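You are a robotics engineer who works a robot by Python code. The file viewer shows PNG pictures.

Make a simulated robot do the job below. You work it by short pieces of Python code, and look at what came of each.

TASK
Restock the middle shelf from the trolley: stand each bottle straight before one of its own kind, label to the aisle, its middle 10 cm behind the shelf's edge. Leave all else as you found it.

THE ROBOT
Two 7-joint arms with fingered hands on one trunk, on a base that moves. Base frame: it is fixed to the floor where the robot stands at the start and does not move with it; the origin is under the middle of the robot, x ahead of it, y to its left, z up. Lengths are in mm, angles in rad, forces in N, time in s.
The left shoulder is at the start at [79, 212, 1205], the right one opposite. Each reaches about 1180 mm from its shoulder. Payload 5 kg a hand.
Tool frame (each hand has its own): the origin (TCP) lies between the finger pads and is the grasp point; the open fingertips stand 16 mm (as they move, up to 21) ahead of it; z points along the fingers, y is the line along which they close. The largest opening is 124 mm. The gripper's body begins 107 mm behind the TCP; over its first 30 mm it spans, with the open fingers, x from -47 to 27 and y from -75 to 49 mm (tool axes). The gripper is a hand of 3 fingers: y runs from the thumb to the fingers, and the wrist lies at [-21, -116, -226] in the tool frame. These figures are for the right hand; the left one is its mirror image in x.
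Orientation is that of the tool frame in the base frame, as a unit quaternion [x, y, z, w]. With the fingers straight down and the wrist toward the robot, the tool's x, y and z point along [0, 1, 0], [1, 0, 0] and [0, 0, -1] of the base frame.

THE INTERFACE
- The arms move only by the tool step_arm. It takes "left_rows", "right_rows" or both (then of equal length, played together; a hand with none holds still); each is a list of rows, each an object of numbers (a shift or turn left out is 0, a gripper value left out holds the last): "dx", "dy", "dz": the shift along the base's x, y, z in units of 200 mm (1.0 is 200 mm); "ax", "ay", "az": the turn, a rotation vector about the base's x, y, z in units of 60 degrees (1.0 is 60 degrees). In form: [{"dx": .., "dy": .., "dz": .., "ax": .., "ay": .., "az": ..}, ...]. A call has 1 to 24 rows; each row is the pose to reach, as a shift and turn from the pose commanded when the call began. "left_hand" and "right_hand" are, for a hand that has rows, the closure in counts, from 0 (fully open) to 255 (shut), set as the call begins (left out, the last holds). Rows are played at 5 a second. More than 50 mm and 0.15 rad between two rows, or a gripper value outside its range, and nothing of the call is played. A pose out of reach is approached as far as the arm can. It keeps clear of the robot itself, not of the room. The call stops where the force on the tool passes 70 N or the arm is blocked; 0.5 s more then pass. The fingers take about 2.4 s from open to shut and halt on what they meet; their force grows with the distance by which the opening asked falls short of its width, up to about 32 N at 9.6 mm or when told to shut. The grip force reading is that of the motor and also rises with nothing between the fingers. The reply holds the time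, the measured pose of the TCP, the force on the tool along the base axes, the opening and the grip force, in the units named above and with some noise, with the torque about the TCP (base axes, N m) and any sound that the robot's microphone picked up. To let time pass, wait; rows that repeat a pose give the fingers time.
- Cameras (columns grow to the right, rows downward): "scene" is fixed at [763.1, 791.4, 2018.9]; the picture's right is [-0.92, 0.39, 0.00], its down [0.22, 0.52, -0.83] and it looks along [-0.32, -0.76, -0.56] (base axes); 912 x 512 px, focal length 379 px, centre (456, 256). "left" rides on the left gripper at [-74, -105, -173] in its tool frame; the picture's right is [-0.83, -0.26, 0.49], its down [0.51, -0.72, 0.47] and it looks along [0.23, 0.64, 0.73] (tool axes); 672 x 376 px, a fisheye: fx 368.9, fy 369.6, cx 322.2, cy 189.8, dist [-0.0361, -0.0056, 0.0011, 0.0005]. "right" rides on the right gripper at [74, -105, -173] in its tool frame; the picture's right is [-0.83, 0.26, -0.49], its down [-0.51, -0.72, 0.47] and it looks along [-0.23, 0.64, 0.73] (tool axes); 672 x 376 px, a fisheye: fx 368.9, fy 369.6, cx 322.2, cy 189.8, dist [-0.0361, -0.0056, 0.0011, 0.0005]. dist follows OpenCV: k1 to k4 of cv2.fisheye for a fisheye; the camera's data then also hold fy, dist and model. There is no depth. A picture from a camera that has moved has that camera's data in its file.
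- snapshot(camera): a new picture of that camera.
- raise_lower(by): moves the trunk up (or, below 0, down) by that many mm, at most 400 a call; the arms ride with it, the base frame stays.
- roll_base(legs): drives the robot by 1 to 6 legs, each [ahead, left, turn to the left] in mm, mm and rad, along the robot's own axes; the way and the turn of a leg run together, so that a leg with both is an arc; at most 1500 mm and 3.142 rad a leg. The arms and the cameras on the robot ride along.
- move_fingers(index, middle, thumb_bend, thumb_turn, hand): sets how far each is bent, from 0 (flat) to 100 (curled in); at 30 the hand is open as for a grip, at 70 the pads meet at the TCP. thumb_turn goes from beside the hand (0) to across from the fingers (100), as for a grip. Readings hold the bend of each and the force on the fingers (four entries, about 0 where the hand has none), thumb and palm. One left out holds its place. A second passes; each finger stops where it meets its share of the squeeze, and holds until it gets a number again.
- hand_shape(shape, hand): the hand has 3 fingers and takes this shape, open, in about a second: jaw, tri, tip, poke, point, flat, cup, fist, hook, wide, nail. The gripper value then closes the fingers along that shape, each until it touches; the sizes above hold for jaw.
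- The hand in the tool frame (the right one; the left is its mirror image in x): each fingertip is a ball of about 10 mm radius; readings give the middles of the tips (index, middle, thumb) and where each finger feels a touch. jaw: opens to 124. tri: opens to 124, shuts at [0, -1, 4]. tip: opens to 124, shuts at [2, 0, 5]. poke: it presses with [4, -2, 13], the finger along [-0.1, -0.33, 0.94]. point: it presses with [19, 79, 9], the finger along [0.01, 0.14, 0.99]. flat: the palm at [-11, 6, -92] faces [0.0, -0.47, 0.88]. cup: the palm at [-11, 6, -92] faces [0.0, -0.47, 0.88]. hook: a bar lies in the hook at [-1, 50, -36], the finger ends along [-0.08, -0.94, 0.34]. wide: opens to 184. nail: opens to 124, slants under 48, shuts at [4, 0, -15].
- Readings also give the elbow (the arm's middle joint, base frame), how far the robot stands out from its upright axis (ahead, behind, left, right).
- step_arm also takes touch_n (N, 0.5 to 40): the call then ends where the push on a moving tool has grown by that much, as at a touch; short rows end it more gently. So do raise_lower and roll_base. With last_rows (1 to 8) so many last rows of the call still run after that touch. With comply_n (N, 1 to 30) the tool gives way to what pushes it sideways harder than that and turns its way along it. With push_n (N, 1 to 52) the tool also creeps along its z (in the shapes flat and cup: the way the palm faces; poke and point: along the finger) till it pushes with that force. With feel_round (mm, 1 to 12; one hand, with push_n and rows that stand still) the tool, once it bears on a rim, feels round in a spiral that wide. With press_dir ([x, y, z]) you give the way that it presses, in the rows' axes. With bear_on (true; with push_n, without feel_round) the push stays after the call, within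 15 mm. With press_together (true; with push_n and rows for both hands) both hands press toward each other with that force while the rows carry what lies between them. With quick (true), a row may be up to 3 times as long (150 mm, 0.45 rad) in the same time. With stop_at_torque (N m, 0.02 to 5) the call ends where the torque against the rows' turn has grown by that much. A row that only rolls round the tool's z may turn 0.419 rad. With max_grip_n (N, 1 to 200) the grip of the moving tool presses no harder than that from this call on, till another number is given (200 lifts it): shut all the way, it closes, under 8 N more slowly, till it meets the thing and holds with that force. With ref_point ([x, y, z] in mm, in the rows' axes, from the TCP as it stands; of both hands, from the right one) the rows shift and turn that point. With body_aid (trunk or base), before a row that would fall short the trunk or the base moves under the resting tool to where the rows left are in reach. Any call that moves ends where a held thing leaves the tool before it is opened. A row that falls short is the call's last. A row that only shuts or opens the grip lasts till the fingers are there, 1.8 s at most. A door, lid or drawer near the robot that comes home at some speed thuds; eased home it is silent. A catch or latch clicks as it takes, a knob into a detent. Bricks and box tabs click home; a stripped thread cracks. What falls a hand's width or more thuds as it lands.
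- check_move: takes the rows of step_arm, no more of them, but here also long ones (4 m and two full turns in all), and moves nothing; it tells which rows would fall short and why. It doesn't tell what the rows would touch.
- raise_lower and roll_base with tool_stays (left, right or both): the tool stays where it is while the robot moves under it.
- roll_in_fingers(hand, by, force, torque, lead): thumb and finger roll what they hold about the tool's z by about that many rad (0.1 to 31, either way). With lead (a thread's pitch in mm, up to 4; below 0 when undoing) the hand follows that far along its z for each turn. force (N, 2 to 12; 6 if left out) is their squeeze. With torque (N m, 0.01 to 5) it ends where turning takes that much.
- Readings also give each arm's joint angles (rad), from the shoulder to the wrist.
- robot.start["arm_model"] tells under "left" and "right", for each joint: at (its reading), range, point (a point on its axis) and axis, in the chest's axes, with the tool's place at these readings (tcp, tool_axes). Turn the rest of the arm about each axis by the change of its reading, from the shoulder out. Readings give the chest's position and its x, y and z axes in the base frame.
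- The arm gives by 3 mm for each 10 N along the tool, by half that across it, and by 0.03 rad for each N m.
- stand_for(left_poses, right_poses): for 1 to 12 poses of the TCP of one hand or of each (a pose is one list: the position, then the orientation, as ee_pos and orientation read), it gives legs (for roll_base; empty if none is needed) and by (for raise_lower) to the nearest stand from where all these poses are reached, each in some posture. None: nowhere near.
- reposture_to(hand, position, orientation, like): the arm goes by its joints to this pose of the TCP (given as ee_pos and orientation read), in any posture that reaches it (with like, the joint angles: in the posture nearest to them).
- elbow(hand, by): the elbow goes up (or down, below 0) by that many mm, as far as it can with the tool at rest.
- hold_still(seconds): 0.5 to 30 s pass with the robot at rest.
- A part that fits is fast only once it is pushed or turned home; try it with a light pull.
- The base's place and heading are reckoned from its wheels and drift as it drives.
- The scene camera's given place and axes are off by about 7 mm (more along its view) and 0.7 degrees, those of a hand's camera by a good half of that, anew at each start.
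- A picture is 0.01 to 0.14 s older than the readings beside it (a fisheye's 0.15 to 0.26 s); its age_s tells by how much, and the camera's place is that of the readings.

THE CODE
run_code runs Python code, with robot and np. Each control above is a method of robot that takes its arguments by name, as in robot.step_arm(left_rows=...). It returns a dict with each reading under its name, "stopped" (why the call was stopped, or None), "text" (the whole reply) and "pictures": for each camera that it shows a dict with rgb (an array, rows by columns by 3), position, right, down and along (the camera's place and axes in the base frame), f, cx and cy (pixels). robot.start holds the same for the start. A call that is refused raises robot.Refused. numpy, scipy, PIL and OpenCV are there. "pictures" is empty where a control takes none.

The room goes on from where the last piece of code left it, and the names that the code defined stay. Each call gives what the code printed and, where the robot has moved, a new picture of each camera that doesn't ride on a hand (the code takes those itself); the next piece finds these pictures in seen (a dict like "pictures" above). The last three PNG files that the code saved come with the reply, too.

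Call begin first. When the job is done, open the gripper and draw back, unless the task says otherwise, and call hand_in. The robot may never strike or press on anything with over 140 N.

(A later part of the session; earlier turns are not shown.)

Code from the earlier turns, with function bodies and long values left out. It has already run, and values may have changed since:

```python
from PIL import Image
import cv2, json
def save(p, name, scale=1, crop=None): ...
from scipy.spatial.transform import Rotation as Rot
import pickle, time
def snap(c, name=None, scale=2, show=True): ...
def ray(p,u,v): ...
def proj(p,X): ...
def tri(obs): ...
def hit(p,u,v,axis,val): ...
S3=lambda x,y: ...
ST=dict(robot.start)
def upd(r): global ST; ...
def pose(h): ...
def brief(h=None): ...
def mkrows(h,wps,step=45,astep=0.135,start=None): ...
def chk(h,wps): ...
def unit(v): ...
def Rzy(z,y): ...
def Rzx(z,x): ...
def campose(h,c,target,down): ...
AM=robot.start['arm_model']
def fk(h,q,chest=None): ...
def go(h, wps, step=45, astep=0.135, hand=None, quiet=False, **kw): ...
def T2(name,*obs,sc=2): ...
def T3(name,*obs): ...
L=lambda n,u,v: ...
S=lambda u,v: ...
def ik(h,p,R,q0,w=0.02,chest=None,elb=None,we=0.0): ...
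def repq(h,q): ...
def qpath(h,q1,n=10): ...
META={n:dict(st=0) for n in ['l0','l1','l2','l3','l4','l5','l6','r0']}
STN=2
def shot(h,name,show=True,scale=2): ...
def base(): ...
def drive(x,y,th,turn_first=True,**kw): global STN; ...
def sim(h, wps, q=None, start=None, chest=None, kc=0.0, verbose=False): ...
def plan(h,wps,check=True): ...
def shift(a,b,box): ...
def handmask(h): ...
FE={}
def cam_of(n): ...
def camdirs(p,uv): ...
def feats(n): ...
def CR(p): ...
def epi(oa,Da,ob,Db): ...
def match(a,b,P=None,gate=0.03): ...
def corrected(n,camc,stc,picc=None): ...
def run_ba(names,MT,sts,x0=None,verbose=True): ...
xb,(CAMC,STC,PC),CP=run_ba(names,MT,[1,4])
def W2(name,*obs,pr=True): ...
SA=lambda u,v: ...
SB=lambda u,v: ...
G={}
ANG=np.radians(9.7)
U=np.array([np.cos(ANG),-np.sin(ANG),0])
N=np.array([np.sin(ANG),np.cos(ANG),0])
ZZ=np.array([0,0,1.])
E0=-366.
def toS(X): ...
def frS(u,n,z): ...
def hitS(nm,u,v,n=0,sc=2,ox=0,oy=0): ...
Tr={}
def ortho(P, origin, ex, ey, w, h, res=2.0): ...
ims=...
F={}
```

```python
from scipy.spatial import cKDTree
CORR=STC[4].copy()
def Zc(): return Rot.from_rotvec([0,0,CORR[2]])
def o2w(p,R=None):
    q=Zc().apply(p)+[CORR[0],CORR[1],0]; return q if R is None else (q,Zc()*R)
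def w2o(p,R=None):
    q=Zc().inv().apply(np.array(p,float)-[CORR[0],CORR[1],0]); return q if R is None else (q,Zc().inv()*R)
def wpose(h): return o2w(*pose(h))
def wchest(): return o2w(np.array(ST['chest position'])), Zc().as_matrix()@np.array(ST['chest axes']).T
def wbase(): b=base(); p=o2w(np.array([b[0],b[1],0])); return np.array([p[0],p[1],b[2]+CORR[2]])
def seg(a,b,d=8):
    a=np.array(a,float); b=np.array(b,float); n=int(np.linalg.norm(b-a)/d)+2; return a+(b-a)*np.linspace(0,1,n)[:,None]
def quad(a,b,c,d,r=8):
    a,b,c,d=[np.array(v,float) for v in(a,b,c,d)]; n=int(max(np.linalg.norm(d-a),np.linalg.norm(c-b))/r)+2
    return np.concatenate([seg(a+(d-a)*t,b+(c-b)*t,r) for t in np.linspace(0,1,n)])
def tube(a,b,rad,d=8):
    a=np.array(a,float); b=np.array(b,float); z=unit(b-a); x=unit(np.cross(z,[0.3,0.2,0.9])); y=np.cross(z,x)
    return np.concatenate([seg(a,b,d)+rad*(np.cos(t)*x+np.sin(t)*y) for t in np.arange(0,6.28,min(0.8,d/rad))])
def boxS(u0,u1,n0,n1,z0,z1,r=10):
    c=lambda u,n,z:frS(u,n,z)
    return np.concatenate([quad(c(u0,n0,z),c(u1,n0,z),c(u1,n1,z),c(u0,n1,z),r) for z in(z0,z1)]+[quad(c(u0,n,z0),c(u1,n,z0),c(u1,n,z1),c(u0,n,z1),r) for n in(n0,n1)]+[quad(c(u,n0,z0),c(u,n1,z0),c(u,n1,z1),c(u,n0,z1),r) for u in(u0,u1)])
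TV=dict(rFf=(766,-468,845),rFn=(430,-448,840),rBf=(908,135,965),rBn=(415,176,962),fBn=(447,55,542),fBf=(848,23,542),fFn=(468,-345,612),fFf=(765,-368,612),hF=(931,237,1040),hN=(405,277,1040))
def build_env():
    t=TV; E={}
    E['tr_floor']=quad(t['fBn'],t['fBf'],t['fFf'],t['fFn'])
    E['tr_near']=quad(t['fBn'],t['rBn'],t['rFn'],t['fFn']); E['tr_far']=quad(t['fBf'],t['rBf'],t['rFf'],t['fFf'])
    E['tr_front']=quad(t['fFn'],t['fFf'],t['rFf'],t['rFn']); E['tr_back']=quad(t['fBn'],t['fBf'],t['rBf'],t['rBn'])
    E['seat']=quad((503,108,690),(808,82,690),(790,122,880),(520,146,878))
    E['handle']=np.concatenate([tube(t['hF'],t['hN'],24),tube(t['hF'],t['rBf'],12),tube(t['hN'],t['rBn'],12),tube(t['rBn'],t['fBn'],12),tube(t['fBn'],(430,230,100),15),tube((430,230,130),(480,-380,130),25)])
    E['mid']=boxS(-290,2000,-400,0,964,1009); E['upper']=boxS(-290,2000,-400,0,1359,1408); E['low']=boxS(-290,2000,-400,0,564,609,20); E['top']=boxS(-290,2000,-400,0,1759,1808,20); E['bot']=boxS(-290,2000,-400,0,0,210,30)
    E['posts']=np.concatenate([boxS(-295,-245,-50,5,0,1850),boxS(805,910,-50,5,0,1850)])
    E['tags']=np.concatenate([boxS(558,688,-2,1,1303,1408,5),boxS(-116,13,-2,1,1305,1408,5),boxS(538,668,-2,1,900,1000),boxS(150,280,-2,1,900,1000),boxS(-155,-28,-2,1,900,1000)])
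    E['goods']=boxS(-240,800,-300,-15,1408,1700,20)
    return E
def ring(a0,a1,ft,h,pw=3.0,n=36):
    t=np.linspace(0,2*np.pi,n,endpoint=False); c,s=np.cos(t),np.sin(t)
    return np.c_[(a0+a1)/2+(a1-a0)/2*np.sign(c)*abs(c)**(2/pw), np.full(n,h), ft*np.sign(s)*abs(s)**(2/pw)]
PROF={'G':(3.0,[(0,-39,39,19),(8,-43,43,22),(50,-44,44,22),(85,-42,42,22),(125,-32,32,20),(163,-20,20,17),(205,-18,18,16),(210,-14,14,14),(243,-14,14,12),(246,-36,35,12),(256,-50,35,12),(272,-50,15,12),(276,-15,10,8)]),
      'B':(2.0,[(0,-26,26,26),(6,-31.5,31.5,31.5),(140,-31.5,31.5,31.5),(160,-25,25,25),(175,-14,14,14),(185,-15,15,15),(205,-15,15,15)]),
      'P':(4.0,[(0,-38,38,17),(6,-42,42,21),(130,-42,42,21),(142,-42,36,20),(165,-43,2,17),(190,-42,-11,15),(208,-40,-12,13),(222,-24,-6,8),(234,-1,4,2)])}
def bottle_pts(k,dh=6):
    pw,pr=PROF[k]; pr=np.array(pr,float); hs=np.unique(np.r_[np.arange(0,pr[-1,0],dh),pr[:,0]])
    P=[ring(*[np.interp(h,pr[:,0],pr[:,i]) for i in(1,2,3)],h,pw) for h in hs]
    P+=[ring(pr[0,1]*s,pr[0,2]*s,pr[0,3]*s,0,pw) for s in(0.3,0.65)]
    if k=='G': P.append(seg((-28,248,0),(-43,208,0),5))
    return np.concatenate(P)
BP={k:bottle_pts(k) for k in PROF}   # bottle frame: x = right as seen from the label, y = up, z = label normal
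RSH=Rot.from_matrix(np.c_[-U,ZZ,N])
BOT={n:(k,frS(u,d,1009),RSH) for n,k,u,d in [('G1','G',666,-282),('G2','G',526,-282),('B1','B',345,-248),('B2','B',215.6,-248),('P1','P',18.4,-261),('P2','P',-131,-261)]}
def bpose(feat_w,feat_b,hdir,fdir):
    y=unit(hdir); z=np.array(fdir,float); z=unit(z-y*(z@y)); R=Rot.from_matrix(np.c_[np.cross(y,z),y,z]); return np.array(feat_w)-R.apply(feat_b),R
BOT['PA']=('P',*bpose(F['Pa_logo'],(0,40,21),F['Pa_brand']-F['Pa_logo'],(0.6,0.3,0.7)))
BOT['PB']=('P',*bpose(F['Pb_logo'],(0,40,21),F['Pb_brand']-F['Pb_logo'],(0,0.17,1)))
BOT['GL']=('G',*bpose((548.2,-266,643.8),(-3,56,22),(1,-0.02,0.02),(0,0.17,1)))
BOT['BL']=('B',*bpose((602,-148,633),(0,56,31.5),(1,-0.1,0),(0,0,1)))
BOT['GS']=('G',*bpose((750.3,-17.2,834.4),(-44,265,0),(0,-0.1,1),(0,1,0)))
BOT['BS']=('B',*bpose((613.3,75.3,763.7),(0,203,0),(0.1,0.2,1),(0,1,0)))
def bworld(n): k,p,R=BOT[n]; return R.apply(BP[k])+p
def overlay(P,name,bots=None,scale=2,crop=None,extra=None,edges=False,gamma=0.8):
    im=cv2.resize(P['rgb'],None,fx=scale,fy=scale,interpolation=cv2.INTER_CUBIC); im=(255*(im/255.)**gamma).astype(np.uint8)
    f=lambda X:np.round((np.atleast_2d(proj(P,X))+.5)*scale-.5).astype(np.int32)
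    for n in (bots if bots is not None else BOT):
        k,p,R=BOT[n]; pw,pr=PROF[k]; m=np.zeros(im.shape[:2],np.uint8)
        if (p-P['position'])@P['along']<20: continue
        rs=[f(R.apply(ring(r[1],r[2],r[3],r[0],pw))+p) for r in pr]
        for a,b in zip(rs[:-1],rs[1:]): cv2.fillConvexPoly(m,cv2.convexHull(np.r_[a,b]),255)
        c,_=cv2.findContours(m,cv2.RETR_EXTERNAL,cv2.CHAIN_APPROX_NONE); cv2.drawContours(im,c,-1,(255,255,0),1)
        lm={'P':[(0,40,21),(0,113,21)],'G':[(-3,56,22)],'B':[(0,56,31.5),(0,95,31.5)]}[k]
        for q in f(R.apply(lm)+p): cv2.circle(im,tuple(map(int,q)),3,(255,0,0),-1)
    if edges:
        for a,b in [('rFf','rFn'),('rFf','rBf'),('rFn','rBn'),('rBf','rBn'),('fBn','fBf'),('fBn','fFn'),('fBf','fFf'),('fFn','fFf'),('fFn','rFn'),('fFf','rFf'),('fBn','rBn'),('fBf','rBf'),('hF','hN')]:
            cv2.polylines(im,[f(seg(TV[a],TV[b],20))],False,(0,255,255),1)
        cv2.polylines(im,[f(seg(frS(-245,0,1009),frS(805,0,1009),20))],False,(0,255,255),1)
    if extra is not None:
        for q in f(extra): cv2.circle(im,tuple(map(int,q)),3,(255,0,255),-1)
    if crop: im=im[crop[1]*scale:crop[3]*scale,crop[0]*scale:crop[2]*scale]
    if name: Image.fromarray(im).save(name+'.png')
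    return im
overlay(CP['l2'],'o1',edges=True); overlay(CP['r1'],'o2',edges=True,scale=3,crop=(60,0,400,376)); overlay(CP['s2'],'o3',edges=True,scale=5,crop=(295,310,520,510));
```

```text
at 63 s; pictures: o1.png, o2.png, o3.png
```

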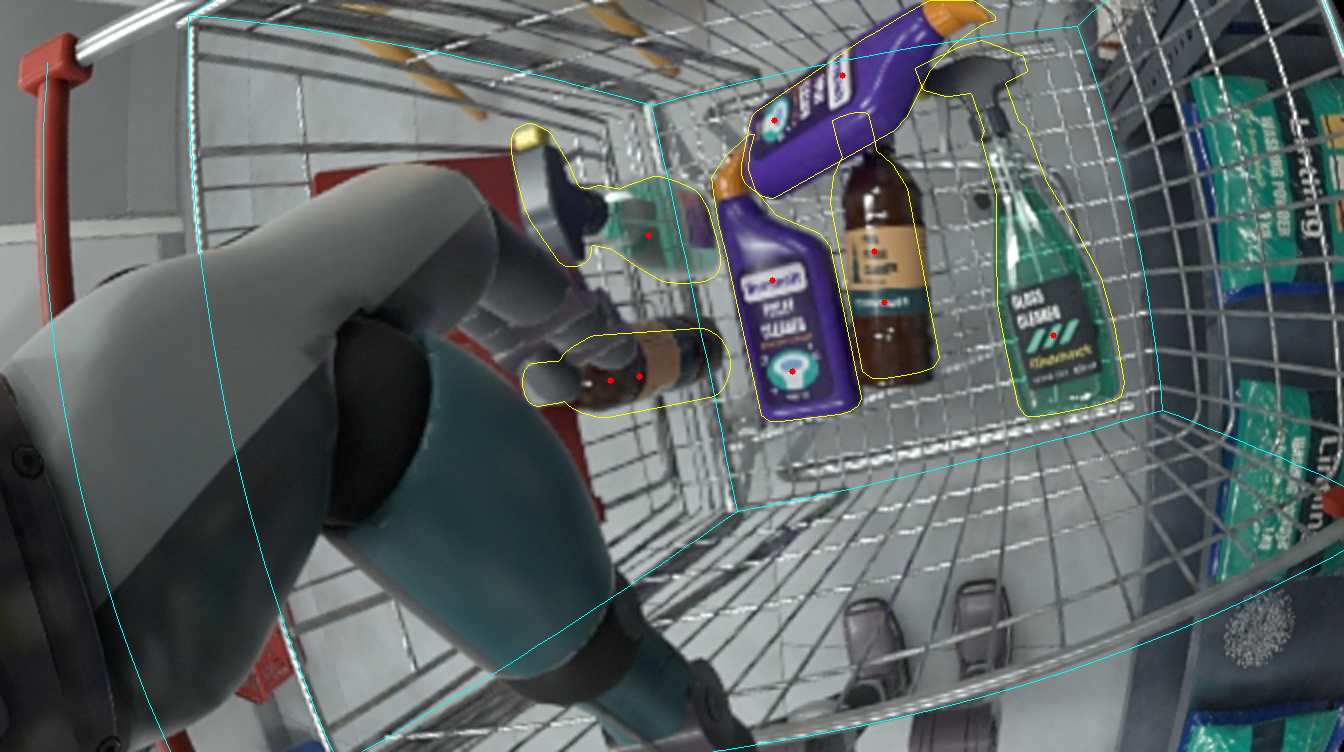

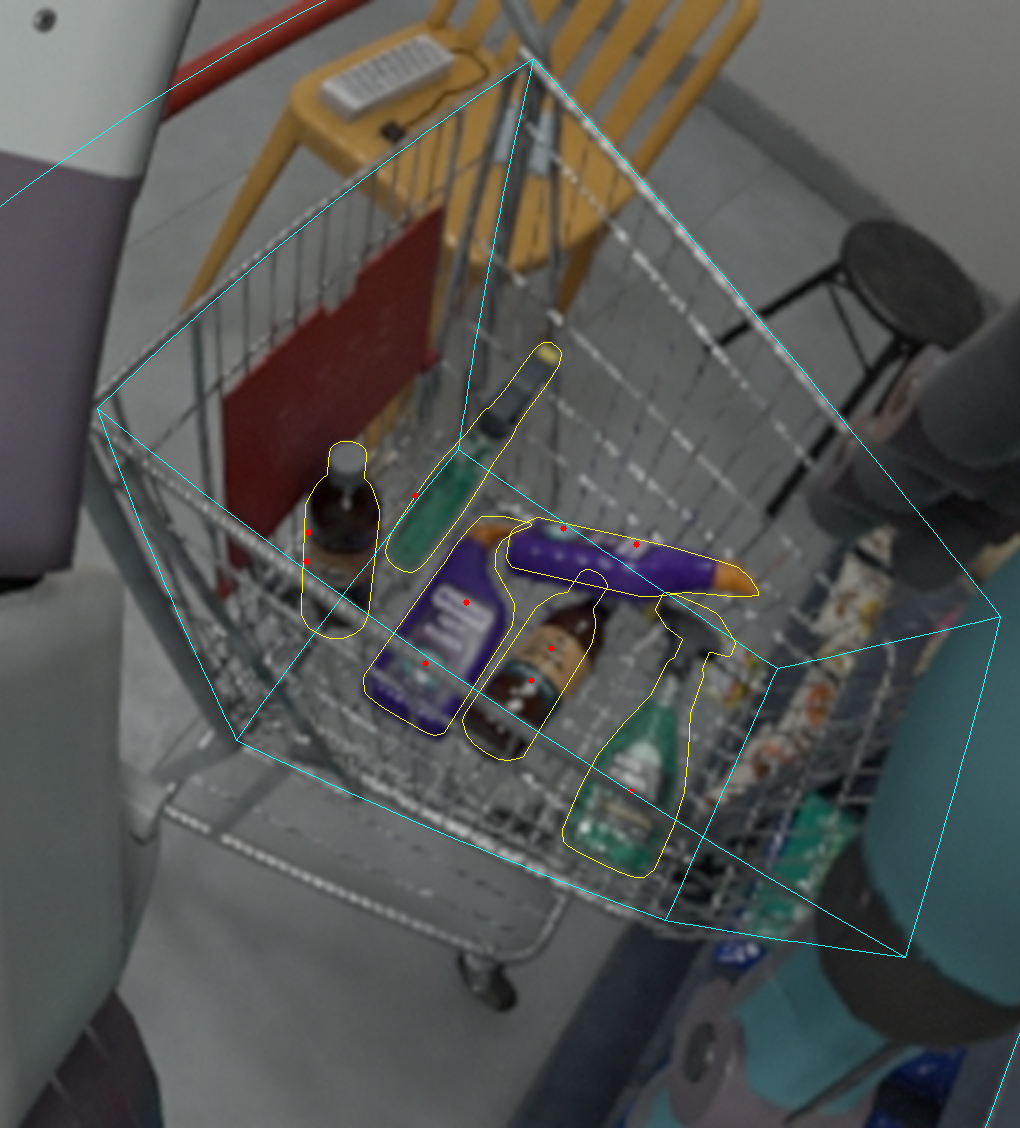

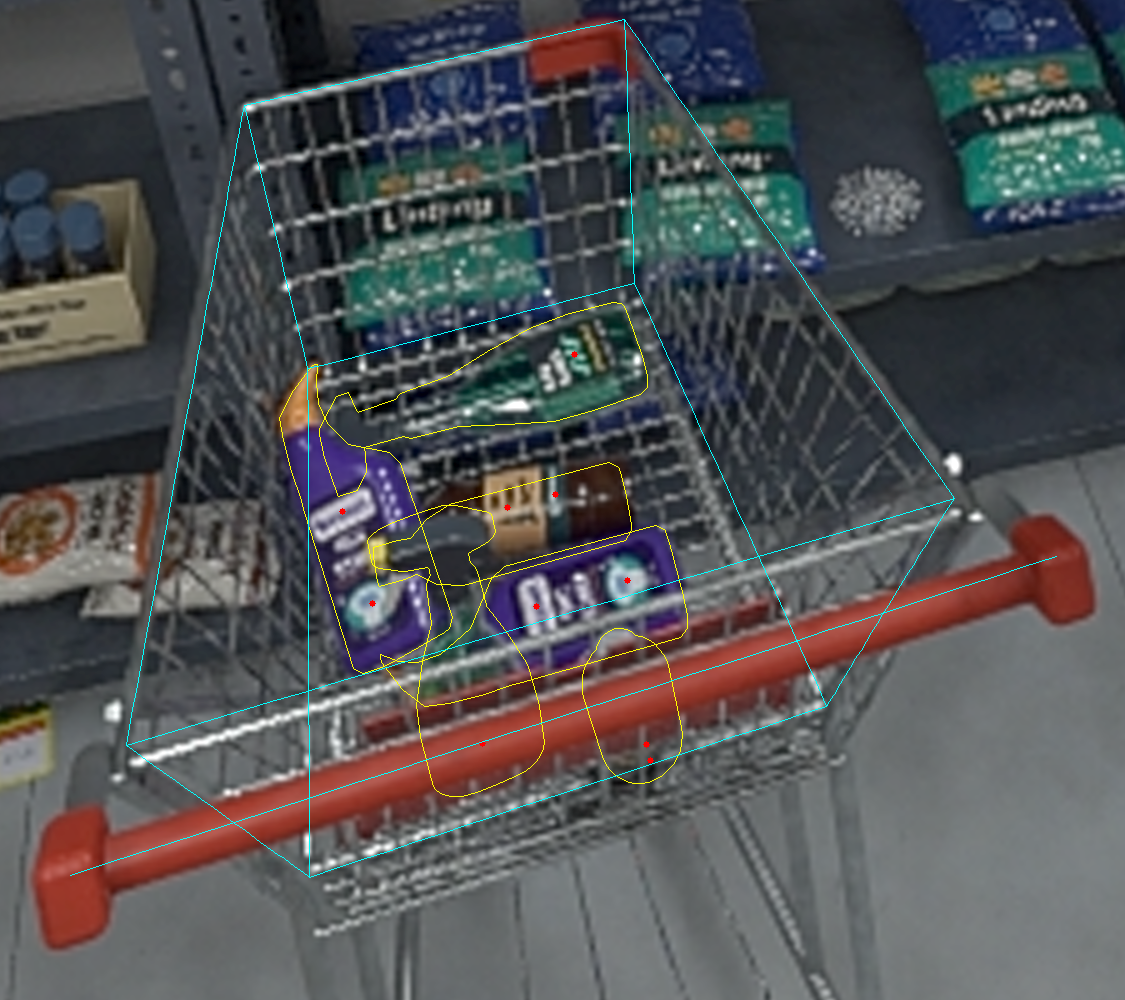

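```python
BOT['BL']=('B',*bpose((602,-148,633),(0,56,31.5),(1,-0.2,0),(0,0,1)))
ENV=build_env(); TREE={k:cKDTree(v) for k,v in ENV.items()}
GAP={'left':124,'right':124}; HELD={'left':None,'right':None}   # HELD: (name, p, R) of the bottle in the tool frame
def hand_sph(h,gap):
    s=1 if h=='right' else -1; g=gap/2; L=[]
    def add(tag,a,b,r0,r1,n):
        for t in np.linspace(0,1,n): L.append((tag,np.array(a)*(1-t)+np.array(b)*t,r0*(1-t)+r1*t))
    kn=50+g*0.42
    for x in(9,-16):
        add('fing',(x,g+10,4),(x,0.5*(g+10+kn)+3,-22),10,11,4); add('fing',(x,0.5*(g+10+kn)+3,-22),(x,kn,-48),11,13,3); add('fing',(x,kn,-48),(x,32,-95),13,15,4)
    add('thumb',(0,-g-10,3),(0,-(g+10)*0.6-28,-45),10,12,5); add('thumb',(0,-(g+10)*0.6-28,-45),(-5,-50,-115),12,20,5)
    add('palm',(-10,15,-122),(-15,-60,-170),36,40,4); add('palm',(-15,-60,-170),(-21,-116,-226),40,46,3)
    add('cam',(74,-105,-173),(20,-95,-190),22,14,4)
    return [a[0] for a in L],np.array([a[1] for a in L])*[s,1,1],np.array([a[2] for a in L])
def arm_sph(h,q,chest,gap):
    pts,ax,t,T=fk(h,q,chest); tags=[];C=[];Rr=[]
    def add(tag,a,b,rs):
        for k,r in zip(np.linspace(0,1,len(rs)),rs): tags.append(tag); C.append(a+(b-a)*k); Rr.append(r)
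    add('upper',pts[1],pts[3],[105,85,70,62,60,58,58,58,58,60]); add('elbow',pts[3]-ax[3]*40,pts[3]+ax[3]*40,[66,66,66])
    add('fore',pts[3],pts[5],[60,58,55,55,58,70,80,82,80,68,55,48]); add('wrist',pts[5]-ax[5]*25,pts[5]+ax[5]*25,[48,48])
    a,b,c=hand_sph(h,gap); return tags+a,np.r_[np.array(C),b@T.T+t],np.r_[Rr,c],t,T
def body_sph(chest,b):
    cp,CA=chest; L=[(cp+CA@np.array(v),r) for v,r in [((0,0,-80),170),((-110,0,-80),150),((60,0,270),150),((0,0,-300),160)]]
    c,s=np.cos(b[2]),np.sin(b[2])
    for x,y,z,r in [(40,110,60,110),(40,-110,60,110),(-60,110,250,100),(-60,-110,250,100),(60,110,450,110),(60,-110,450,110),(-100,110,700,120),(-100,-110,700,120)]: L.append((np.array([b[0]+c*x-s*y,b[1]+s*x+c*y,z]),r))
    return np.array([a for a,_ in L]),np.array([r for _,r in L])
def trees(skip=()):
    T={k:v for k,v in TREE.items() if k not in skip}
    held=[v[0] for v in HELD.values() if v]
    for n in BOT:
        if n not in skip and n not in held: T[n]=cKDTree(bworld(n))
    return T
def clear_of(tags,C,Rr,T,out):
    tags=np.array(tags)
    for k,tr in T.items():
        d=tr.query(C,distance_upper_bound=260)[0]-Rr
        for tg in set(tags[d<140]):
            v=d[tags==tg].min(); out[str(tg),k]=min(out.get((str(tg),k),999),v)
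def held_sph(h,t,T):
    n,p,R=HELD[h]; X=(R.apply(BP[BOT[n][0]][::5])+p)@T.T+t; return X
def clearance(h,o,gap=None,skip=(),chest=None,other=True):
    chest=chest or wchest(); T=trees(skip); out={}; gap=GAP[h] if gap is None else gap
    if other:
        h2='left' if h=='right' else 'right'; tg,C2,R2,t2,T2_=arm_sph(h2,ST[h2+'_joint angles'],chest,GAP[h2])
        if HELD[h2] and HELD[h2][0] not in skip: T['held2']=cKDTree(held_sph(h2,t2,T2_))
    tgs=[];Cs=[];Rs=[]
    for a in o:
        tags,C,Rr,t,Tm=arm_sph(h,a[0],chest,gap)
        if HELD[h]: X=held_sph(h,t,Tm); tags=tags+['held']*len(X); C=np.r_[C,X]; Rr=np.r_[Rr,np.zeros(len(X))]
        tgs+=tags; Cs.append(C); Rs.append(Rr)
    C=np.concatenate(Cs); Rr=np.concatenate(Rs); clear_of(tgs,C,Rr,T,out)
    if other:
        d=(np.linalg.norm(C[:,None]-C2[None],axis=2)-R2[None]).min(1)-Rr; tg=np.array(tgs)
        for k in set(tg[d<140]): out[str(k),'otherarm']=d[tg==k].min()
    return out
def fmt(out,n=8,lim=100): return ', '.join('%s-%s %.0f'%(k[0],k[1],v) for k,v in sorted(out.items(),key=lambda a:a[1])[:n] if v<lim)
BIG=('upper','elbow','fore','wrist')
def wplan(h,wps,gap=None,skip=(),check=True,mb=30,mh=8,pr=True):
    ch=wchest(); o=sim(h,wps,chest=ch); out=clearance(h,o,gap,skip,ch); err=max(a[2] for a in o)
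    ok=all(v>(mb if k[0] in BIG else mh) for k,v in out.items())
    t=''
    if check:
        p,R=wpose(h); ww=[]
        for a,b in wps: p=p if a is None else a; R=R if b is None else b; ww.append(w2o(p,R))
        rows=mkrows(h,ww,step=400,astep=1.0)[:24]
        t=robot.check_move(**{h+'_rows':rows})['text'].split('\n')[0]; ok=ok and t.startswith('every')
    if pr: print('PLAN',h,'ok' if ok else 'NOT OK','q',o[-1][0].round(2),'err %.0f'%err,'el',o[-1][1][3].round(),'|',fmt(out),'|',t[:230])
    return ok
def wbrief(h):
    p,R=wpose(h); M=R.as_matrix()
    print(h,'W p',p.round(1),'x',M[:,0].round(3),'y',M[:,1].round(3),'z',M[:,2].round(3),'\n   F',ST[h+'_force'],'T',ST[h+'_ft_torque'],'gap',ST[h+'_finger_gap'],'ff',ST[h+'_finger forces'],'q',np.round(ST[h+'_joint angles'],2),'el',o2w(np.array(ST[h+'_elbow'])).round(),'stop',ST['stopped'])
def wgo(h,wps,gap=None,skip=(),mb=30,mh=8,force=False,**kw):
    if not wplan(h,wps,gap,skip,mb=mb,mh=mh) and not force: raise RuntimeError('move not cleared')
    p,R=wpose(h); ww=[]
    for a,b in wps: p=p if a is None else a; R=R if b is None else b; ww.append(w2o(p,R))
    r=go(h,ww,quiet=True,**kw); wbrief(h); return r
def chest_at(b,rel): 
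    Z=Rot.from_rotvec([0,0,b[2]]).as_matrix(); return Z@rel[0]+[b[0],b[1],0], Z@rel[1]
def chest_rel():
    b=wbase(); cp,CA=wchest(); Z=Rot.from_rotvec([0,0,-b[2]]).as_matrix(); return Z@(cp-[b[0],b[1],0]),Z@CA
def base_clear(bs,qs=None,rel=None):
    rel=rel or chest_rel(); T=trees(); out={}; tgs=[];Cs=[];Rs=[]
    for b in bs:
        ch=chest_at(b,rel); C,Rr=body_sph(ch,b); tgs+=['body']*len(C); Cs.append(C); Rs.append(Rr)
        for h in('left','right'):
            tags,C,Rr,t,Tm=arm_sph(h,(qs or {}).get(h,ST[h+'_joint angles']),ch,GAP[h]); tgs+=[h[0].upper()+a for a in tags]; Cs.append(C); Rs.append(Rr)
            if HELD[h]: X=held_sph(h,t,Tm); tgs+=['held']*len(X); Cs.append(X); Rs.append(np.zeros(len(X)))
    clear_of(tgs,np.concatenate(Cs),np.concatenate(Rs),T,out); return out
def base_way(goals):
    b=wbase(); bs=[b]
    for g in goals:
        g=np.array(g,float); n=int(max(np.linalg.norm(g[:2]-b[:2])/30,abs(g[2]-b[2])/0.04))+1
        bs+=[b+(g-b)*t for t in np.linspace(0,1,n+1)[1:]]; b=g
    return bs
def wdrive(goals,m=45,go_=True):
    # straight ways with the turn spread over them; each goal is cut into short arcs
    global STN
    out=base_clear(base_way(goals)); ok=all(v>m for v in out.values()); print('DRIVE','ok' if ok else 'NOT OK',fmt(out,8,140))
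    if not go_: return ok
    if not ok: raise RuntimeError('drive not cleared')
    for g in goals:
        b=wbase(); g=np.array(g,float); dth=g[2]-b[2]; n=int(min(6,max(1,np.ceil(abs(dth)/0.45)))) if np.linalg.norm(g[:2]-b[:2])>60 else 1; legs=[]
        for i in range(n):
            hm=b[2]+dth*(i+.5)/n; d=(g[:2]-b[:2])/n; k=1/np.sinc(dth/n/2/np.pi)
            legs.append([float(k*(d@[np.cos(hm),np.sin(hm)])),float(k*(d@[-np.sin(hm),np.cos(hm)])),float(dth/n)])
        r=upd(robot.roll_base(legs=legs)); STN+=1; print('base W',wbase().round(3),'stopped',r['stopped'],[l for l in r['text'].split('\n') if not any(l.startswith(k) for k in ('left_','right_','time','trunk travel','robot x','stands out','chest'))])
        if r['stopped']: break
def wp_of(n,corr=None):
    s=CORR if corr is None else corr; return corrected(n,CAMC,{META[n]['st']:s})
def wshot(h,name,show=True,bots=None,**kw):
    shot(h,name,show=False); CP[name]=wp_of(name)
    if show: overlay(CP[name],name,bots,**kw)
    return CP[name]
REF=['l4','l5','l6','l7','l8','l9','l10','r3','r4','r5','r6','l1','l2','l3','r1']
def localize(ns,apply=True,refs=None):
    global CORR
    b=wbase(); Ms=[]
    for n in ns:
        CP[n]=wp_of(n)
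        for m in refs or REF:
            if m in ns: continue
            i,j=match(n,m,CP,gate=0.06)
            if len(i)>=5: Ms.append((n,m,i,j))
    def tocorr(x):
        Z=Rot.from_rotvec([0,0,x[2]*1e-3]); c=np.array([b[0],b[1],0]); t=Z.apply(np.array([CORR[0],CORR[1],0])-c)+c+[x[0],x[1],0]; return np.array([t[0],t[1],CORR[2]+x[2]*1e-3])
    def res(x):
        c=tocorr(x); P={}
        for k,n in enumerate(ns):
            o,R=CR(wp_of(n,c)); e=x[3+6*k:9+6*k]; P[n]=(o+e[3:],Rot.from_rotvec(e[:3]*1e-3).as_matrix()@R)
        r=[]
        for n,m,i,j in Ms:
            ob,Rb=CR(CP[m]); r.append(epi(P[n][0],FE[n][2][i]@P[n][1].T,ob,FE[m][2][j]@Rb.T)*370/0.6)
        return np.concatenate(r)
    sig=np.r_[30,30,30,[2,2,2,1,1,1]*len(ns)]; x=np.zeros(len(sig))
    for c in (20,10,6,3,2,1.5,1.5,1.5):
        r=res(x); w=1/np.sqrt(1+(r/c)**2); J=np.stack([(res(x+np.eye(len(x))[k]*0.01)-r)/0.01 for k in range(len(x))],1)
        A=np.r_[J*w[:,None],np.diag(1/sig)]; x=x-np.linalg.lstsq(A,np.r_[r*w,x/sig],rcond=None)[0]
    r=res(x); sd=np.sqrt(np.diag(np.linalg.inv(A.T@A)))
    print('LOC matches',len(r),'inl %.2f'%(abs(r)<2.5).mean(),'delta',x[:3].round(1),'sd',sd[:3].round(1),'pic',x[3:].round(1))
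    if apply:
        CORR=tocorr(x)
        for n in ns: CP[n]=wp_of(n)
    return x
print(wbase(),chest_rel()); print(fmt(base_clear([wbase()]),8,140))
qi=[0.653,0.642,-0.175,1.834,0.49,-0.634,1.344]; print('the earlier touch:',fmt(clearance('left',[(np.array(qi),)])))
localize(['l9'],apply=False); localize(['r6'],apply=False);
```

```text
[-199.066  593.861   -1.321] (array([   7.926,    3.193, 1357.8  ]), array([[ 0.974, -0.001,  0.225],
       [ 0.001,  1.   ,  0.001],
       [-0.225, -0.001,  0.974]]))
Lelbow-handle 67, Lupper-handle 102, Lfore-handle 102
the earlier touch: fore-handle 15
LOC matches 452 inl 0.62 delta [-1.6 -0.7  0.6] sd [2.1 1.5 2.3] pic [ 0.9  0.8  0.  -0.  -0.   0. ]
LOC matches 495 inl 0.73 delta [-0.7 -1.2  0.2] sd [1.8 1.1 2.3] pic [ 1. -1.  0. -0. -0.  0.]
at 63 s; pictures: none, as the robot has not moved
```

```python
def arm_sph(h,q,chest,gap):
    pts,ax,t,T=fk(h,q,chest); tags=[];C=[];Rr=[]
    def add(tag,a,b,rs):
        for k,r in zip(np.linspace(0,1,len(rs)),rs): tags.append(tag); C.append(a+(b-a)*k); Rr.append(r)
    add('upper',pts[1],pts[3],[105,90,78,70,68,66,66,66,66,68]); add('elbow',pts[3]-ax[3]*40,pts[3]+ax[3]*40,[72,72,72])
    add('fore',pts[3],pts[5],[68,68,68,70,76,86,90,90,86,74,58,48]); add('wrist',pts[5]-ax[5]*25,pts[5]+ax[5]*25,[48,48])
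    a,b,c=hand_sph(h,gap); return tags+a,np.r_[np.array(C),b@T.T+t],np.r_[Rr,c],t,T
TV['hN']=(395,280,1040); ENV=build_env(); TREE={k:cKDTree(v) for k,v in ENV.items()}
print('the earlier touch:',fmt(clearance('left',[(np.array(qi),)])))
RG_L=Rot.from_matrix(np.array([[0,-1,0],[-1,0,0],[0,0,-1.]]).T)   # left tool in the bottle frame, from the label side
def lgrasp(p,R,h=80,f=0,a=0): return p+R.apply([a,h,f]),R*RG_L
def swivel(h,p,R,chest,gap=124,skip=(),n=9,q0=None):
    # the family of postures for one pose
    sh=fk(h,np.zeros(7),chest)[0][1]; s=1 if h=='right' else -1; w=p+R.apply([-21*s,-116,-226]); d=unit(w-sh)
    dn=unit(-ZZ+d*d[2]); out_=np.cross(d,dn)*(-s); res=[]
    for ph in np.linspace(0,2.2,n):
        el=(sh+w)/2+300*(np.cos(ph)*dn+np.sin(ph)*out_); best=None
        for q5,q6,q7 in ([(0,-0.8,0),(0,0.8,0),(1.5,-0.8,1.5),(-1.5,-0.8,-1.5),(1.5,-0.8,-1.5),(-1.5,-0.8,1.5)] if q0 is None else [q0[4:]]):
            q,e=ik(h,p,R,np.array([1.0,0.3+ph*0.3,s*ph*0.5,1.6,q5,q6,q7]),0.005,chest,el,0.05)
            if e<0.02:
                if best is None or np.abs(q[4:]).max()<np.abs(best[4:]).max(): best=q
        if best is not None:
            c=clearance(h,[(best,)],gap,skip,chest,other=False); res.append((ph,best,c))
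            print('  ph %.1f'%ph,best.round(2),fk(h,best,chest)[0][3].round(),fmt({k:v for k,v in c.items() if k[0] in BIG},3,140),'|',fmt({k:v for k,v in c.items() if k[0] not in BIG},4,60))
    return res
REL=chest_rel()
k,p,R=BOT['GS']; Rg=R*Rzy([0,-1,0],[0,0,1]); pg=p+R.apply([0,240,0]); print(pg,Rg.as_matrix().T)
t0=time.time(); swivel('right',pg,Rg,chest_at((60,230,-0.26),REL),60,n=5); print(time.time()-t0)
print('PB'); swivel('left',*lgrasp(*BOT['PB'][1:]),chest_at((100,60,-0.6),REL),100,skip=('GS','BS','PA'),n=5);
print('G1'); swivel('left',*lgrasp(frS(666,-100,1009),RSH),chest_at((100,60,-0.6),REL),100,n=5);
```

```text
the earlier touch: fore-handle -3
[706.3   -14.712 809.524] [[-1.     0.     0.   ]
 [ 0.     0.995  0.1  ]
 [ 0.     0.1   -0.995]]
  ph 0.0 [ 0.77  0.   -0.02  1.25  0.78 -1.89 -1.59] [301. -49. 961.] fore-tr_near -5, elbow-tr_near 43, upper-tr_near 59 | thumb-GS 18, fing-GS 18, palm-GS 50
  ph 0.6 [ 0.84  0.29 -0.48  1.25  1.25 -1.61 -1.42] [ 285. -172.  994.] fore-tr_near 33, elbow-tr_near 83, wrist-tr_far 98 | thumb-GS 18, fing-GS 18, palm-GS 50
  ph 1.1 [ 1.06  0.51 -1.    1.25  1.66 -1.3  -1.38] [ 302. -264. 1076.] fore-tr_near 92, elbow-mid 97, wrist-tr_far 98 | thumb-GS 18, fing-GS 18, palm-GS 50
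  ph 1.7 [ 1.4   0.58 -1.63  1.25  2.14 -0.99 -1.5 ] [ 345. -304. 1189.] wrist-tr_far 99, elbow-upper 111, fore-tr_far 113 | thumb-GS 18, fing-GS 18, palm-GS 50
  ph 2.2 [ 1.72  0.48 -2.24  1.25  2.78 -0.79 -1.82] [ 404. -278. 1299.] elbow-upper 94, fore-upper 103, upper-upper 103 | thumb-GS 18, fing-GS 18, palm-GS 50
4.254702806472778
PB
  ph 0.0 [ 0.25 -0.02 -0.22  1.55 -0.4  -1.86  2.26] [272. 184. 876.] fore-tr_near -79, fore-handle 2, fore-tr_back 14 | thumb-BL -9, thumb-PB 8, fing-PB 8, fing-tr_floor 26
  ph 0.6 [ 0.41  0.32 -0.66  1.55  0.12 -1.92  2.68] [409. 267. 905.] fore-tr_back -66, fore-handle -49, upper-handle -45 | thumb-BL -9, thumb-PB 8, fing-PB 9, fing-tr_floor 26
  ph 1.1 [ 0.75  0.55 -1.23  1.55 -2.52  1.77 -0.06] [552. 277. 989.] elbow-handle -67, fore-tr_back -66, upper-handle -58 | thumb-BL -9, thumb-PB 8, fing-PB 9, fing-tr_floor 26
  ph 1.7 [ 1.18  0.55 -1.87  1.55 -2.12  1.48  0.2 ] [ 650.  214. 1097.] elbow-handle -57, fore-handle -19, upper-handle -19 | thumb-BL -9, thumb-PB 8, fing-PB 8, fing-tr_floor 26
  ph 2.2 [ 1.52  0.35 -2.42  1.55 -1.78  1.11  0.36] [ 681.   97. 1201.] wrist-tr_near 73, elbow-handle 92, fore-tr_near 95 | thumb-BL -9, thumb-PB 8, fing-PB 8, fing-tr_floor 26
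G1
  ph 0.0 [ 0.51 -0.19 -0.49  1.67 -0.06 -0.43  1.6 ] [317.  43. 914.] fore-tr_near -6, elbow-tr_near -6, upper-tr_near 34 | palm-mid 38, palm-tags 47, fing-mid 49, fing-posts 55
  ph 0.6 [ 0.76  0.12 -0.88  1.67 -0.49 -0.56  2.49] [479.  98. 954.] elbow-tr_near -46, elbow-tr_back -9, upper-tr_near -6 | palm-mid 38, palm-tags 47, fing-mid 49, fing-posts 55
  ph 1.1 [ 1.13  0.3  -1.36  1.67  2.55  0.79 -0.06] [ 611.  100. 1069.] elbow-tr_back 21, fore-tr_back 54, upper-tr_back 54 | palm-mid 38, palm-tags 47, fing-mid 49, fing-posts 55
  ph 1.7 [ 1.53  0.28 -1.86  1.67  2.62  1.01  0.38] [ 671.   51. 1218.] wrist-mid 88, wrist-tags 90, fore-mid 91 | palm-mid 38, palm-tags 47, fing-mid 49, fing-posts 55
  ph 2.2 [ 1.88  0.08 -2.32  1.67 -0.35 -1.19 -2.33] [ 648.  -37. 1366.] wrist-mid 89, fore-mid 91, fore-tags 94 | palm-mid 38, palm-tags 47, fing-mid 49, fing-posts 55
at 63 s; pictures: none, as the robot has not moved
```

```python
def relchest(x,z,t): return np.array([x,0,z]),np.array([[np.cos(t),0,np.sin(t)],[0,1,0],[-np.sin(t),0,np.cos(t)]])
REL_HI=relchest(6,1358,0.23); REL_LO=relchest(62,1212,0.518)
def ik2(h,p,R,q,chest,el=None,it=40):
    lo,hi=np.array(AM[h]['range']).T; q=np.array(q,float); Rm=R.as_matrix()
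    for i in range(it):
        pts,ax,t,T=fk(h,q,chest); J=np.r_[np.cross(ax,t-pts).T/300,ax.T]; e=np.r_[(p-t)/300,Rot.from_matrix(Rm@T.T).as_rotvec()]
        Jp=J.T@np.linalg.inv(J@J.T+1e-3*np.eye(6)); dq=Jp@e
        if el is not None and i<it-6:
            Je=np.zeros((3,7)); Je[:,:3]=np.cross(ax[:3],pts[3]-pts[:3]).T/300; Nn=np.eye(7)-np.linalg.pinv(J)@J; A=Je@Nn
            dq+=0.5*Nn@A.T@np.linalg.solve(A@A.T+0.02*np.eye(3),(el-pts[3])/300)
        q=np.clip(q+dq*min(1,0.5/(abs(dq).max()+1e-9)),lo+.03,hi-.03)
    pts,ax,t,T=fk(h,q,chest); return q,np.linalg.norm(p-t)+200*Rot.from_matrix(Rm@T.T).magnitude()
def posture(h,p,R,chest,ph,wr=None):
    sh=fk(h,np.zeros(7),chest)[0][1]; s=1 if h=='right' else -1; w=p+R.apply([-21*s,-116,-226]); d=unit(w-sh)
    dn=unit(-ZZ+d*d[2]); out_=np.cross(d,dn)*(-s); el=(sh+w)/2+300*(np.cos(ph)*dn+np.sin(ph)*out_); res=[]
    for q5,q6,q7 in wr or [(0,-0.8,0),(0,0.8,0),(1.5,-0.8,1.5),(-1.5,-0.8,-1.5),(1.5,-0.8,-1.5),(-1.5,-0.8,1.5)]:
        q,e=ik2(h,p,R,[1.0+.3*ph,0.4,-ph*0.8,1.6,q5,q6,q7],chest,el,24)
        if e<2 and not any(abs(q-a).max()<0.3 for a in res): res.append(q)
    return res
t0=time.time()
for rel,nm in((REL_LO,'lo'),(REL_HI,'hi')):
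  for b in [(100,20,-0.3),(0,20,-0.3),(0,60,-0.7),(120,60,-0.9),(0,0,0)]:
    ch=chest_at(b,rel)
    for ph in(1.6,2.0,2.4):
        s_=''
        for n in('PB','GL'):
            qs=posture('left',*lgrasp(*BOT[n][1:]),ch,ph,[(1.5,-1,-2.5),(-1.5,1,0.3)])
            if qs:
                q=qs[-1]; c=clearance('left',[(q,)],100,('GS','BS','PA'),ch,False); s_+=' || %s %s %s'%(n,q.round(1).tolist(),fmt({k:v for k,v in c.items() if k[0] in BIG},2,140))
        print(nm,b,ph,s_)
print(time.time()-t0)
```

```text
lo (100, 20, -0.3) 1.6  || PB [1.7, 0.5, -1.9, 1.9, -2.0, 1.7, 0.3] elbow-handle -68, fore-handle -64 || GL [1.7, 0.0, -1.9, 1.5, -1.8, 1.7, 0.3] elbow-tr_back 26, wrist-tr_near 46
lo (100, 20, -0.3) 2.0  || PB [2.0, 0.3, -2.3, 1.9, -1.8, 1.4, 0.4] elbow-handle -21, fore-handle 23 || GL [2.0, -0.1, -2.2, 1.5, -1.5, 1.4, 0.4] wrist-tr_near 46, wrist-tr_front 50
lo (100, 20, -0.3) 2.4  || GL [2.2, -0.3, -2.5, 1.5, -1.2, 1.1, 0.3] wrist-tr_near 45, wrist-tr_front 52
lo (0, 20, -0.3) 1.6  || PB [1.7, 0.5, -1.8, 1.7, -2.1, 1.7, 0.0] elbow-handle -70, fore-handle -66 || GL [1.7, 0.1, -1.9, 1.4, -1.8, 1.7, 0.1] elbow-tr_back 21, fore-tr_near 42
lo (0, 20, -0.3) 2.0  || PB [2.0, 0.4, -2.2, 1.7, -1.8, 1.4, 0.1] elbow-handle -34, fore-handle 9 || GL [2.0, -0.0, -2.2, 1.4, -1.5, 1.4, 0.1] wrist-tr_near 44, fore-tr_near 53
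lo (0, 20, -0.3) 2.4  || PB [2.2, 0.2, -2.5, 1.7, -1.6, 1.1, 0.2] wrist-tr_near 71, fore-tr_near 78 || GL [2.1, -0.2, -2.5, 1.4, -1.2, 1.2, 0.1] wrist-tr_near 44, fore-tr_near 56
lo (0, 60, -0.7) 1.6  || PB [1.5, 0.9, -1.6, 1.9, -2.1, 1.7, 0.1] elbow-handle -67, fore-tr_back -63 || GL [1.7, 0.5, -1.8, 1.5, -1.8, 1.7, 0.3] elbow-tr_back 22, wrist-tr_near 45
lo (0, 60, -0.7) 2.0  || PB [1.9, 0.8, -2.2, 1.9, -1.9, 1.4, 0.3] elbow-handle -28, fore-handle 15 || GL [2.0, 0.4, -2.2, 1.5, -1.5, 1.4, 0.3] wrist-tr_near 45, wrist-tr_front 52
lo (0, 60, -0.7) 2.4  || GL [2.2, 0.2, -2.5, 1.5, -1.2, 1.1, 0.2] wrist-tr_near 45, wrist-tr_front 53
lo (120, 60, -0.9) 1.6  || PB [1.3, 1.0, -1.6, 2.1, -2.1, 1.7, 0.5] elbow-handle -54, fore-tr_back -52 || GL [1.7, 0.6, -1.8, 1.8, -1.8, 1.6, 0.6] wrist-tr_front 45, wrist-tr_near 49
lo (120, 60, -0.9) 2.0  || PB [1.9, 0.9, -2.3, 2.1, -2.0, 1.4, 0.6] elbow-handle 9, elbow-tr_back 50 || GL [2.0, 0.5, -2.2, 1.8, -1.6, 1.3, 0.6] wrist-tr_front 44, wrist-tr_near 50
lo (120, 60, -0.9) 2.4 
lo (0, 0, 0) 1.6  || PB [1.7, 0.2, -1.9, 1.6, -2.1, 1.7, -0.1] elbow-handle -70, fore-handle -66 || GL [1.7, -0.3, -1.9, 1.2, -1.8, 1.7, -0.0] elbow-tr_near 18, fore-tr_near 21
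lo (0, 0, 0) 2.0  || PB [2.0, 0.0, -2.2, 1.6, -1.8, 1.4, -0.0] elbow-handle -37, fore-handle 6 || GL [1.9, -0.4, -2.2, 1.2, -1.5, 1.5, -0.0] fore-tr_near 35, wrist-tr_near 44
lo (0, 0, 0) 2.4  || PB [2.1, -0.1, -2.5, 1.6, -1.5, 1.1, 0.0] fore-tr_near 62, wrist-tr_near 70
hi (100, 20, -0.3) 1.6  || PB [1.2, 0.3, -1.9, 1.5, -2.2, 1.5, 0.1] elbow-handle -69, fore-handle -31 || GL [1.3, -0.1, -2.0, 1.1, -1.9, 1.5, 0.1] wrist-tr_near 44, fore-tr_near 44
hi (100, 20, -0.3) 2.0  || PB [1.4, 0.2, -2.3, 1.5, -1.9, 1.3, 0.2] elbow-handle 28, fore-tr_back 62 || GL [1.4, -0.2, -2.3, 1.1, -1.6, 1.3, 0.1] wrist-tr_near 44, fore-tr_near 55
hi (100, 20, -0.3) 2.4 
hi (0, 20, -0.3) 1.6  || PB [1.2, 0.3, -1.8, 1.2, -2.2, 1.5, -0.2] elbow-handle -51, fore-handle -18 || GL [1.3, -0.1, -1.9, 0.8, -1.9, 1.5, -0.2] fore-tr_near 15, wrist-tr_near 44
hi (0, 20, -0.3) 2.0  || PB [1.4, 0.2, -2.2, 1.2, -1.9, 1.3, -0.1] elbow-handle 25, fore-tr_near 49 || GL [1.4, -0.2, -2.3, 0.8, -1.6, 1.3, -0.1] fore-tr_near 27, wrist-tr_near 44
hi (0, 20, -0.3) 2.4  || PB [1.6, 0.1, -2.5, 1.2, -1.6, 1.0, -0.0] fore-tr_near 57, wrist-tr_near 70
hi (0, 60, -0.7) 1.6  || PB [1.1, 0.7, -1.6, 1.4, -2.2, 1.5, -0.0] elbow-handle -66, fore-handle -30 || GL [1.2, 0.3, -1.8, 1.0, -1.9, 1.5, 0.0] fore-tr_near 38, wrist-tr_near 44
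hi (0, 60, -0.7) 2.0  || PB [1.4, 0.6, -2.1, 1.4, -1.9, 1.3, 0.1] elbow-handle 27, fore-tr_back 61 || GL [1.4, 0.2, -2.2, 1.0, -1.6, 1.3, 0.1] wrist-tr_near 44, fore-tr_near 49
hi (0, 60, -0.7) 2.4  || PB [1.6, 0.4, -2.5, 1.4, -1.6, 1.0, 0.2] wrist-tr_near 71, fore-tr_near 77 || GL [1.6, 0.1, -2.5, 1.0, -1.2, 1.1, 0.0] wrist-tr_near 44, fore-tr_near 53
hi (120, 60, -0.9) 1.6  || PB [0.9, 0.8, -1.6, 1.7, -2.2, 1.5, 0.3] elbow-handle -66, fore-handle -28 || GL [1.2, 0.5, -1.8, 1.4, -1.9, 1.5, 0.4] wrist-tr_near 46, wrist-tr_front 50
hi (120, 60, -0.9) 2.0  || PB [1.3, 0.8, -2.1, 1.7, -2.0, 1.2, 0.5] elbow-handle 48, wrist-tr_near 74 || GL [1.5, 0.4, -2.2, 1.4, -1.6, 1.2, 0.4] wrist-tr_near 47, wrist-tr_front 49
hi (120, 60, -0.9) 2.4  || PB [1.6, 0.6, -2.5, 1.7, -1.8, 1.0, 0.6] wrist-tr_near 75, fore-tr_near 95 || GL [1.6, 0.2, -2.5, 1.4, -1.3, 1.0, 0.4] wrist-tr_near 46, wrist-tr_front 49
hi (0, 0, 0) 1.6  || PB [1.2, 0.0, -1.9, 1.1, -2.2, 1.4, -0.3] elbow-handle -27, fore-tr_near -1
hi (0, 0, 0) 2.0  || PB [1.4, -0.1, -2.3, 1.1, -1.8, 1.2, -0.2] fore-tr_near 25, elbow-handle 30
hi (0, 0, 0) 2.4 
4.616996765136719
at 63 s; pictures: none, as the robot has not moved
```

```python
RG_R=Rot.from_matrix(np.array([[0,1,0],[1,0,0],[0,0,-1.]]).T)
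def rgrasp(p,R,h=80,f=0,a=0): return p+R.apply([a,h,f]),R*RG_R
def scan(h,pr,bs,phs,gap=100,skip=('GS','BS','PA'),rel=REL_HI):
    for b in bs:
        ch=chest_at(b,rel)
        for ph in phs:
            for q in posture(h,*pr,ch,ph):
                c=clearance(h,[(q,)],gap,skip,ch,False); print(' ',b,ph,q.round(1).tolist(),fk(h,q,ch)[0][3].round(),fmt({k:v for k,v in c.items() if k[0] in BIG+('cam','palm')},3,140))
for n in('PB','GL'):
    print(n,'right cam up'); scan('right',rgrasp(*BOT[n][1:]),[(100,200,-0.3),(130,250,-0.0)],(0.8,1.3,1.8))
    print(n,'right cam down'); scan('right',lgrasp(*BOT[n][1:]),[(100,200,-0.3)],(0.8,1.3,1.8))
print('G1 right up'); scan('right',rgrasp(frS(666,-100,1009),RSH),[(130,150,-0.5),(130,50,-0.3)],(-0.4,0,0.5))
print('G1 right down'); scan('right',lgrasp(frS(666,-100,1009),RSH),[(130,150,-0.5)],(0,0.5))
```

```text
PB right cam up
  (100, 200, -0.3) 0.8 [0.7, 0.3, -1.2, 1.3, -0.1, -1.9, 2.3] [ 251. -160.  939.] fore-tr_near -77, wrist-tr_back -35, wrist-seat -27
  (100, 200, -0.3) 1.3 [1.0, 0.3, -1.7, 1.3, 0.4, -1.8, 2.6] [ 339. -208. 1016.] fore-tr_near -52, wrist-tr_back -30, wrist-seat -22
  (100, 200, -0.3) 1.3 [1.0, 0.3, -1.7, 1.3, -2.7, 1.8, -0.5] [ 339. -208. 1016.] fore-tr_near -52, wrist-tr_back -30, wrist-seat -22
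  (100, 200, -0.3) 1.8 [1.3, 0.2, -2.1, 1.3, 0.8, -1.6, 2.9] [ 427. -194. 1104.] wrist-tr_back -25, fore-tr_back -20, palm-tr_back -18
  (100, 200, -0.3) 1.8 [1.3, 0.2, -2.1, 1.3, -2.3, 1.6, -0.2] [ 427. -194. 1104.] wrist-tr_back -25, fore-tr_back -20, palm-tr_back -18
  (130, 250, -0.0) 0.8 [0.4, 0.5, -0.8, 1.6, -0.1, -1.9, 2.3] [ 252. -166.  930.] fore-tr_near -78, wrist-tr_back -35, wrist-seat -27
  (130, 250, -0.0) 1.3 [0.7, 0.7, -1.3, 1.6, 0.3, -1.9, 2.7] [ 359. -228. 1010.] fore-tr_near -42, wrist-tr_back -29, wrist-seat -21
  (130, 250, -0.0) 1.3 [0.7, 0.7, -1.3, 1.6, -2.8, 1.9, -0.4] [ 359. -228. 1010.] fore-tr_near -42, wrist-tr_back -29, wrist-seat -21
  (130, 250, -0.0) 1.8 [1.2, 0.6, -2.0, 1.6, -2.4, 1.7, -0.1] [ 474. -218. 1102.] wrist-tr_back -22, fore-tr_back -20, palm-tr_back -18
PB right cam down
  (100, 200, -0.3) 0.8 [0.6, 0.4, -0.8, 1.3, 1.0, -1.2, -1.4] [ 194. -233.  950.] fore-tr_near -89, palm-PB 65, cam-tr_near 65
  (100, 200, -0.3) 0.8 [0.6, 0.4, -0.8, 1.3, -2.1, 1.2, 1.8] [ 194. -233.  950.] fore-tr_near -89, palm-PB 65, cam-tr_near 65
  (100, 200, -0.3) 1.3 [0.9, 0.6, -1.3, 1.3, 1.4, -0.9, -1.2] [ 251. -312. 1033.] fore-tr_near -39, elbow-mid 31, elbow-tags 35
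  (100, 200, -0.3) 1.3 [0.9, 0.6, -1.3, 1.3, -1.8, 0.9, 1.9] [ 251. -312. 1033.] fore-tr_near -39, elbow-mid 31, elbow-tags 35
  (100, 200, -0.3) 1.8 [1.3, 0.6, -1.9, 1.3, 1.7, -0.6, -1.2] [ 333. -335. 1128.] fore-tr_near 17, elbow-mid 52, palm-PB 65
  (100, 200, -0.3) 1.8 [1.3, 0.6, -1.9, 1.3, -1.4, 0.6, 1.9] [ 333. -335. 1128.] fore-tr_near 17, elbow-mid 52, palm-PB 65
GL right cam up
  (100, 200, -0.3) 0.8 [0.5, 0.5, -0.7, 1.5, -0.2, -1.7, 1.9] [ 137. -235.  937.] fore-tr_near -76, elbow-tags 55, elbow-mid 56
  (100, 200, -0.3) 1.3 [0.8, 0.6, -1.3, 1.5, 0.2, -1.7, 2.3] [ 208. -323. 1021.] fore-tr_near -83, elbow-mid 8, elbow-tags 12
  (100, 200, -0.3) 1.8 [1.2, 0.6, -1.9, 1.5, 0.5, -1.6, 2.6] [ 306. -348. 1117.] fore-tr_near -33, elbow-mid 33, wrist-tr_near 49
  (100, 200, -0.3) 1.8 [1.2, 0.6, -1.9, 1.5, -2.6, 1.6, -0.5] [ 306. -348. 1117.] fore-tr_near -33, elbow-mid 33, wrist-tr_near 49
  (130, 250, -0.0) 0.8 [0.1, 0.5, -0.2, 1.6, -0.3, -1.6, 1.9] [ 126. -192.  934.] fore-tr_near -78, wrist-tr_near 63, palm-GL 64
  (130, 250, -0.0) 1.3 [0.3, 0.8, -0.7, 1.6, 0.0, -1.7, 2.2] [ 195. -302. 1018.] fore-tr_near -84, elbow-mid 18, elbow-tags 21
  (130, 250, -0.0) 1.8 [0.8, 1.0, -1.4, 1.6, 0.4, -1.6, 2.6] [ 305. -350. 1115.] fore-tr_near -34, elbow-mid 35, wrist-tr_near 49
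  (130, 250, -0.0) 1.8 [0.8, 1.0, -1.4, 1.6, -2.8, 1.6, -0.5] [ 305. -350. 1115.] fore-tr_near -34, elbow-mid 35, wrist-tr_near 49
GL right cam down
  (100, 200, -0.3) 0.8 [0.6, 0.5, -0.4, 1.2, 1.1, -1.5, -1.7] [ 163. -276.  967.] fore-tr_near -52, elbow-tags 16, elbow-mid 17
  (100, 200, -0.3) 0.8 [0.6, 0.5, -0.4, 1.2, -2.1, 1.5, 1.4] [ 163. -276.  967.] fore-tr_near -52, elbow-tags 16, elbow-mid 17
  (100, 200, -0.3) 1.3 [0.8, 0.7, -1.0, 1.2, 1.5, -1.2, -1.7] [ 183. -358. 1047.] fore-tr_near -18, elbow-mid -14, fore-mid -13
  (100, 200, -0.3) 1.3 [0.8, 0.7, -1.0, 1.2, -1.7, 1.2, 1.5] [ 183. -358. 1047.] fore-tr_near -18, elbow-mid -14, fore-mid -13
  (100, 200, -0.3) 1.8 [1.2, 0.8, -1.7, 1.2, 1.9, -0.9, -1.7] [ 242. -399. 1138.] fore-mid -24, fore-tags -7, fore-tr_near 19
  (100, 200, -0.3) 1.8 [1.2, 0.8, -1.7, 1.2, -1.2, 0.9, 1.4] [ 242. -399. 1138.] fore-mid -24, fore-tags -7, fore-tr_near 19
G1 right up
  (130, 150, -0.5) -0.4 [0.9, -0.2, 0.3, 1.2, 1.2, 1.7, -0.2] [ 379. -105. 1008.] elbow-tr_near 36, palm-mid 38, fore-tr_near 40
  (130, 150, -0.5) -0.4 [0.9, -0.2, 0.3, 1.2, -2.0, -1.7, 2.9] [ 379. -105. 1008.] elbow-tr_near 36, palm-mid 38, fore-tr_near 40
  (130, 150, -0.5) 0 [0.9, -0.0, -0.0, 1.2, 1.5, 1.9, -0.3] [ 336. -182.  991.] palm-mid 38, elbow-tr_near 42, palm-tags 46
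  (130, 150, -0.5) 0 [0.9, -0.0, -0.0, 1.2, -1.7, -1.9, 2.9] [ 335. -182.  991.] palm-mid 38, elbow-tr_near 42, palm-tags 46
  (130, 50, -0.3) -0.4 [0.7, -0.2, 0.3, 1.5, 1.1, 1.8, -0.3] [ 369. -135.  963.] elbow-tr_near 5, fore-tr_near 9, upper-tr_near 12
  (130, 50, -0.3) -0.4 [0.7, -0.2, 0.3, 1.5, -2.0, -1.8, 2.8] [ 369. -135.  963.] elbow-tr_near 5, fore-tr_near 9, upper-tr_near 12
G1 right down
  (130, 150, -0.5) 0 [0.5, 0.0, 0.1, 1.9, -0.8, -0.8, -0.9] [ 173. -124.  896.] cam-mid 51, cam-tags 52, palm-mid 57
  (130, 150, -0.5) 0 [0.5, 0.0, 0.1, 1.9, 2.3, 0.8, 2.2] [ 173. -124.  896.] cam-mid 51, cam-tags 52, palm-mid 57
  (130, 150, -0.5) 0.5 [0.5, 0.4, -0.3, 1.9, -0.8, -1.1, -0.5] [  98. -279.  935.] elbow-tags 0, elbow-mid 1, fore-mid 30
  (130, 150, -0.5) 0.5 [0.5, 0.4, -0.3, 1.9, 2.4, 1.1, 2.6] [  98. -278.  935.] elbow-tags 1, elbow-mid 1, fore-mid 30
at 63 s; pictures: none, as the robot has not moved
```

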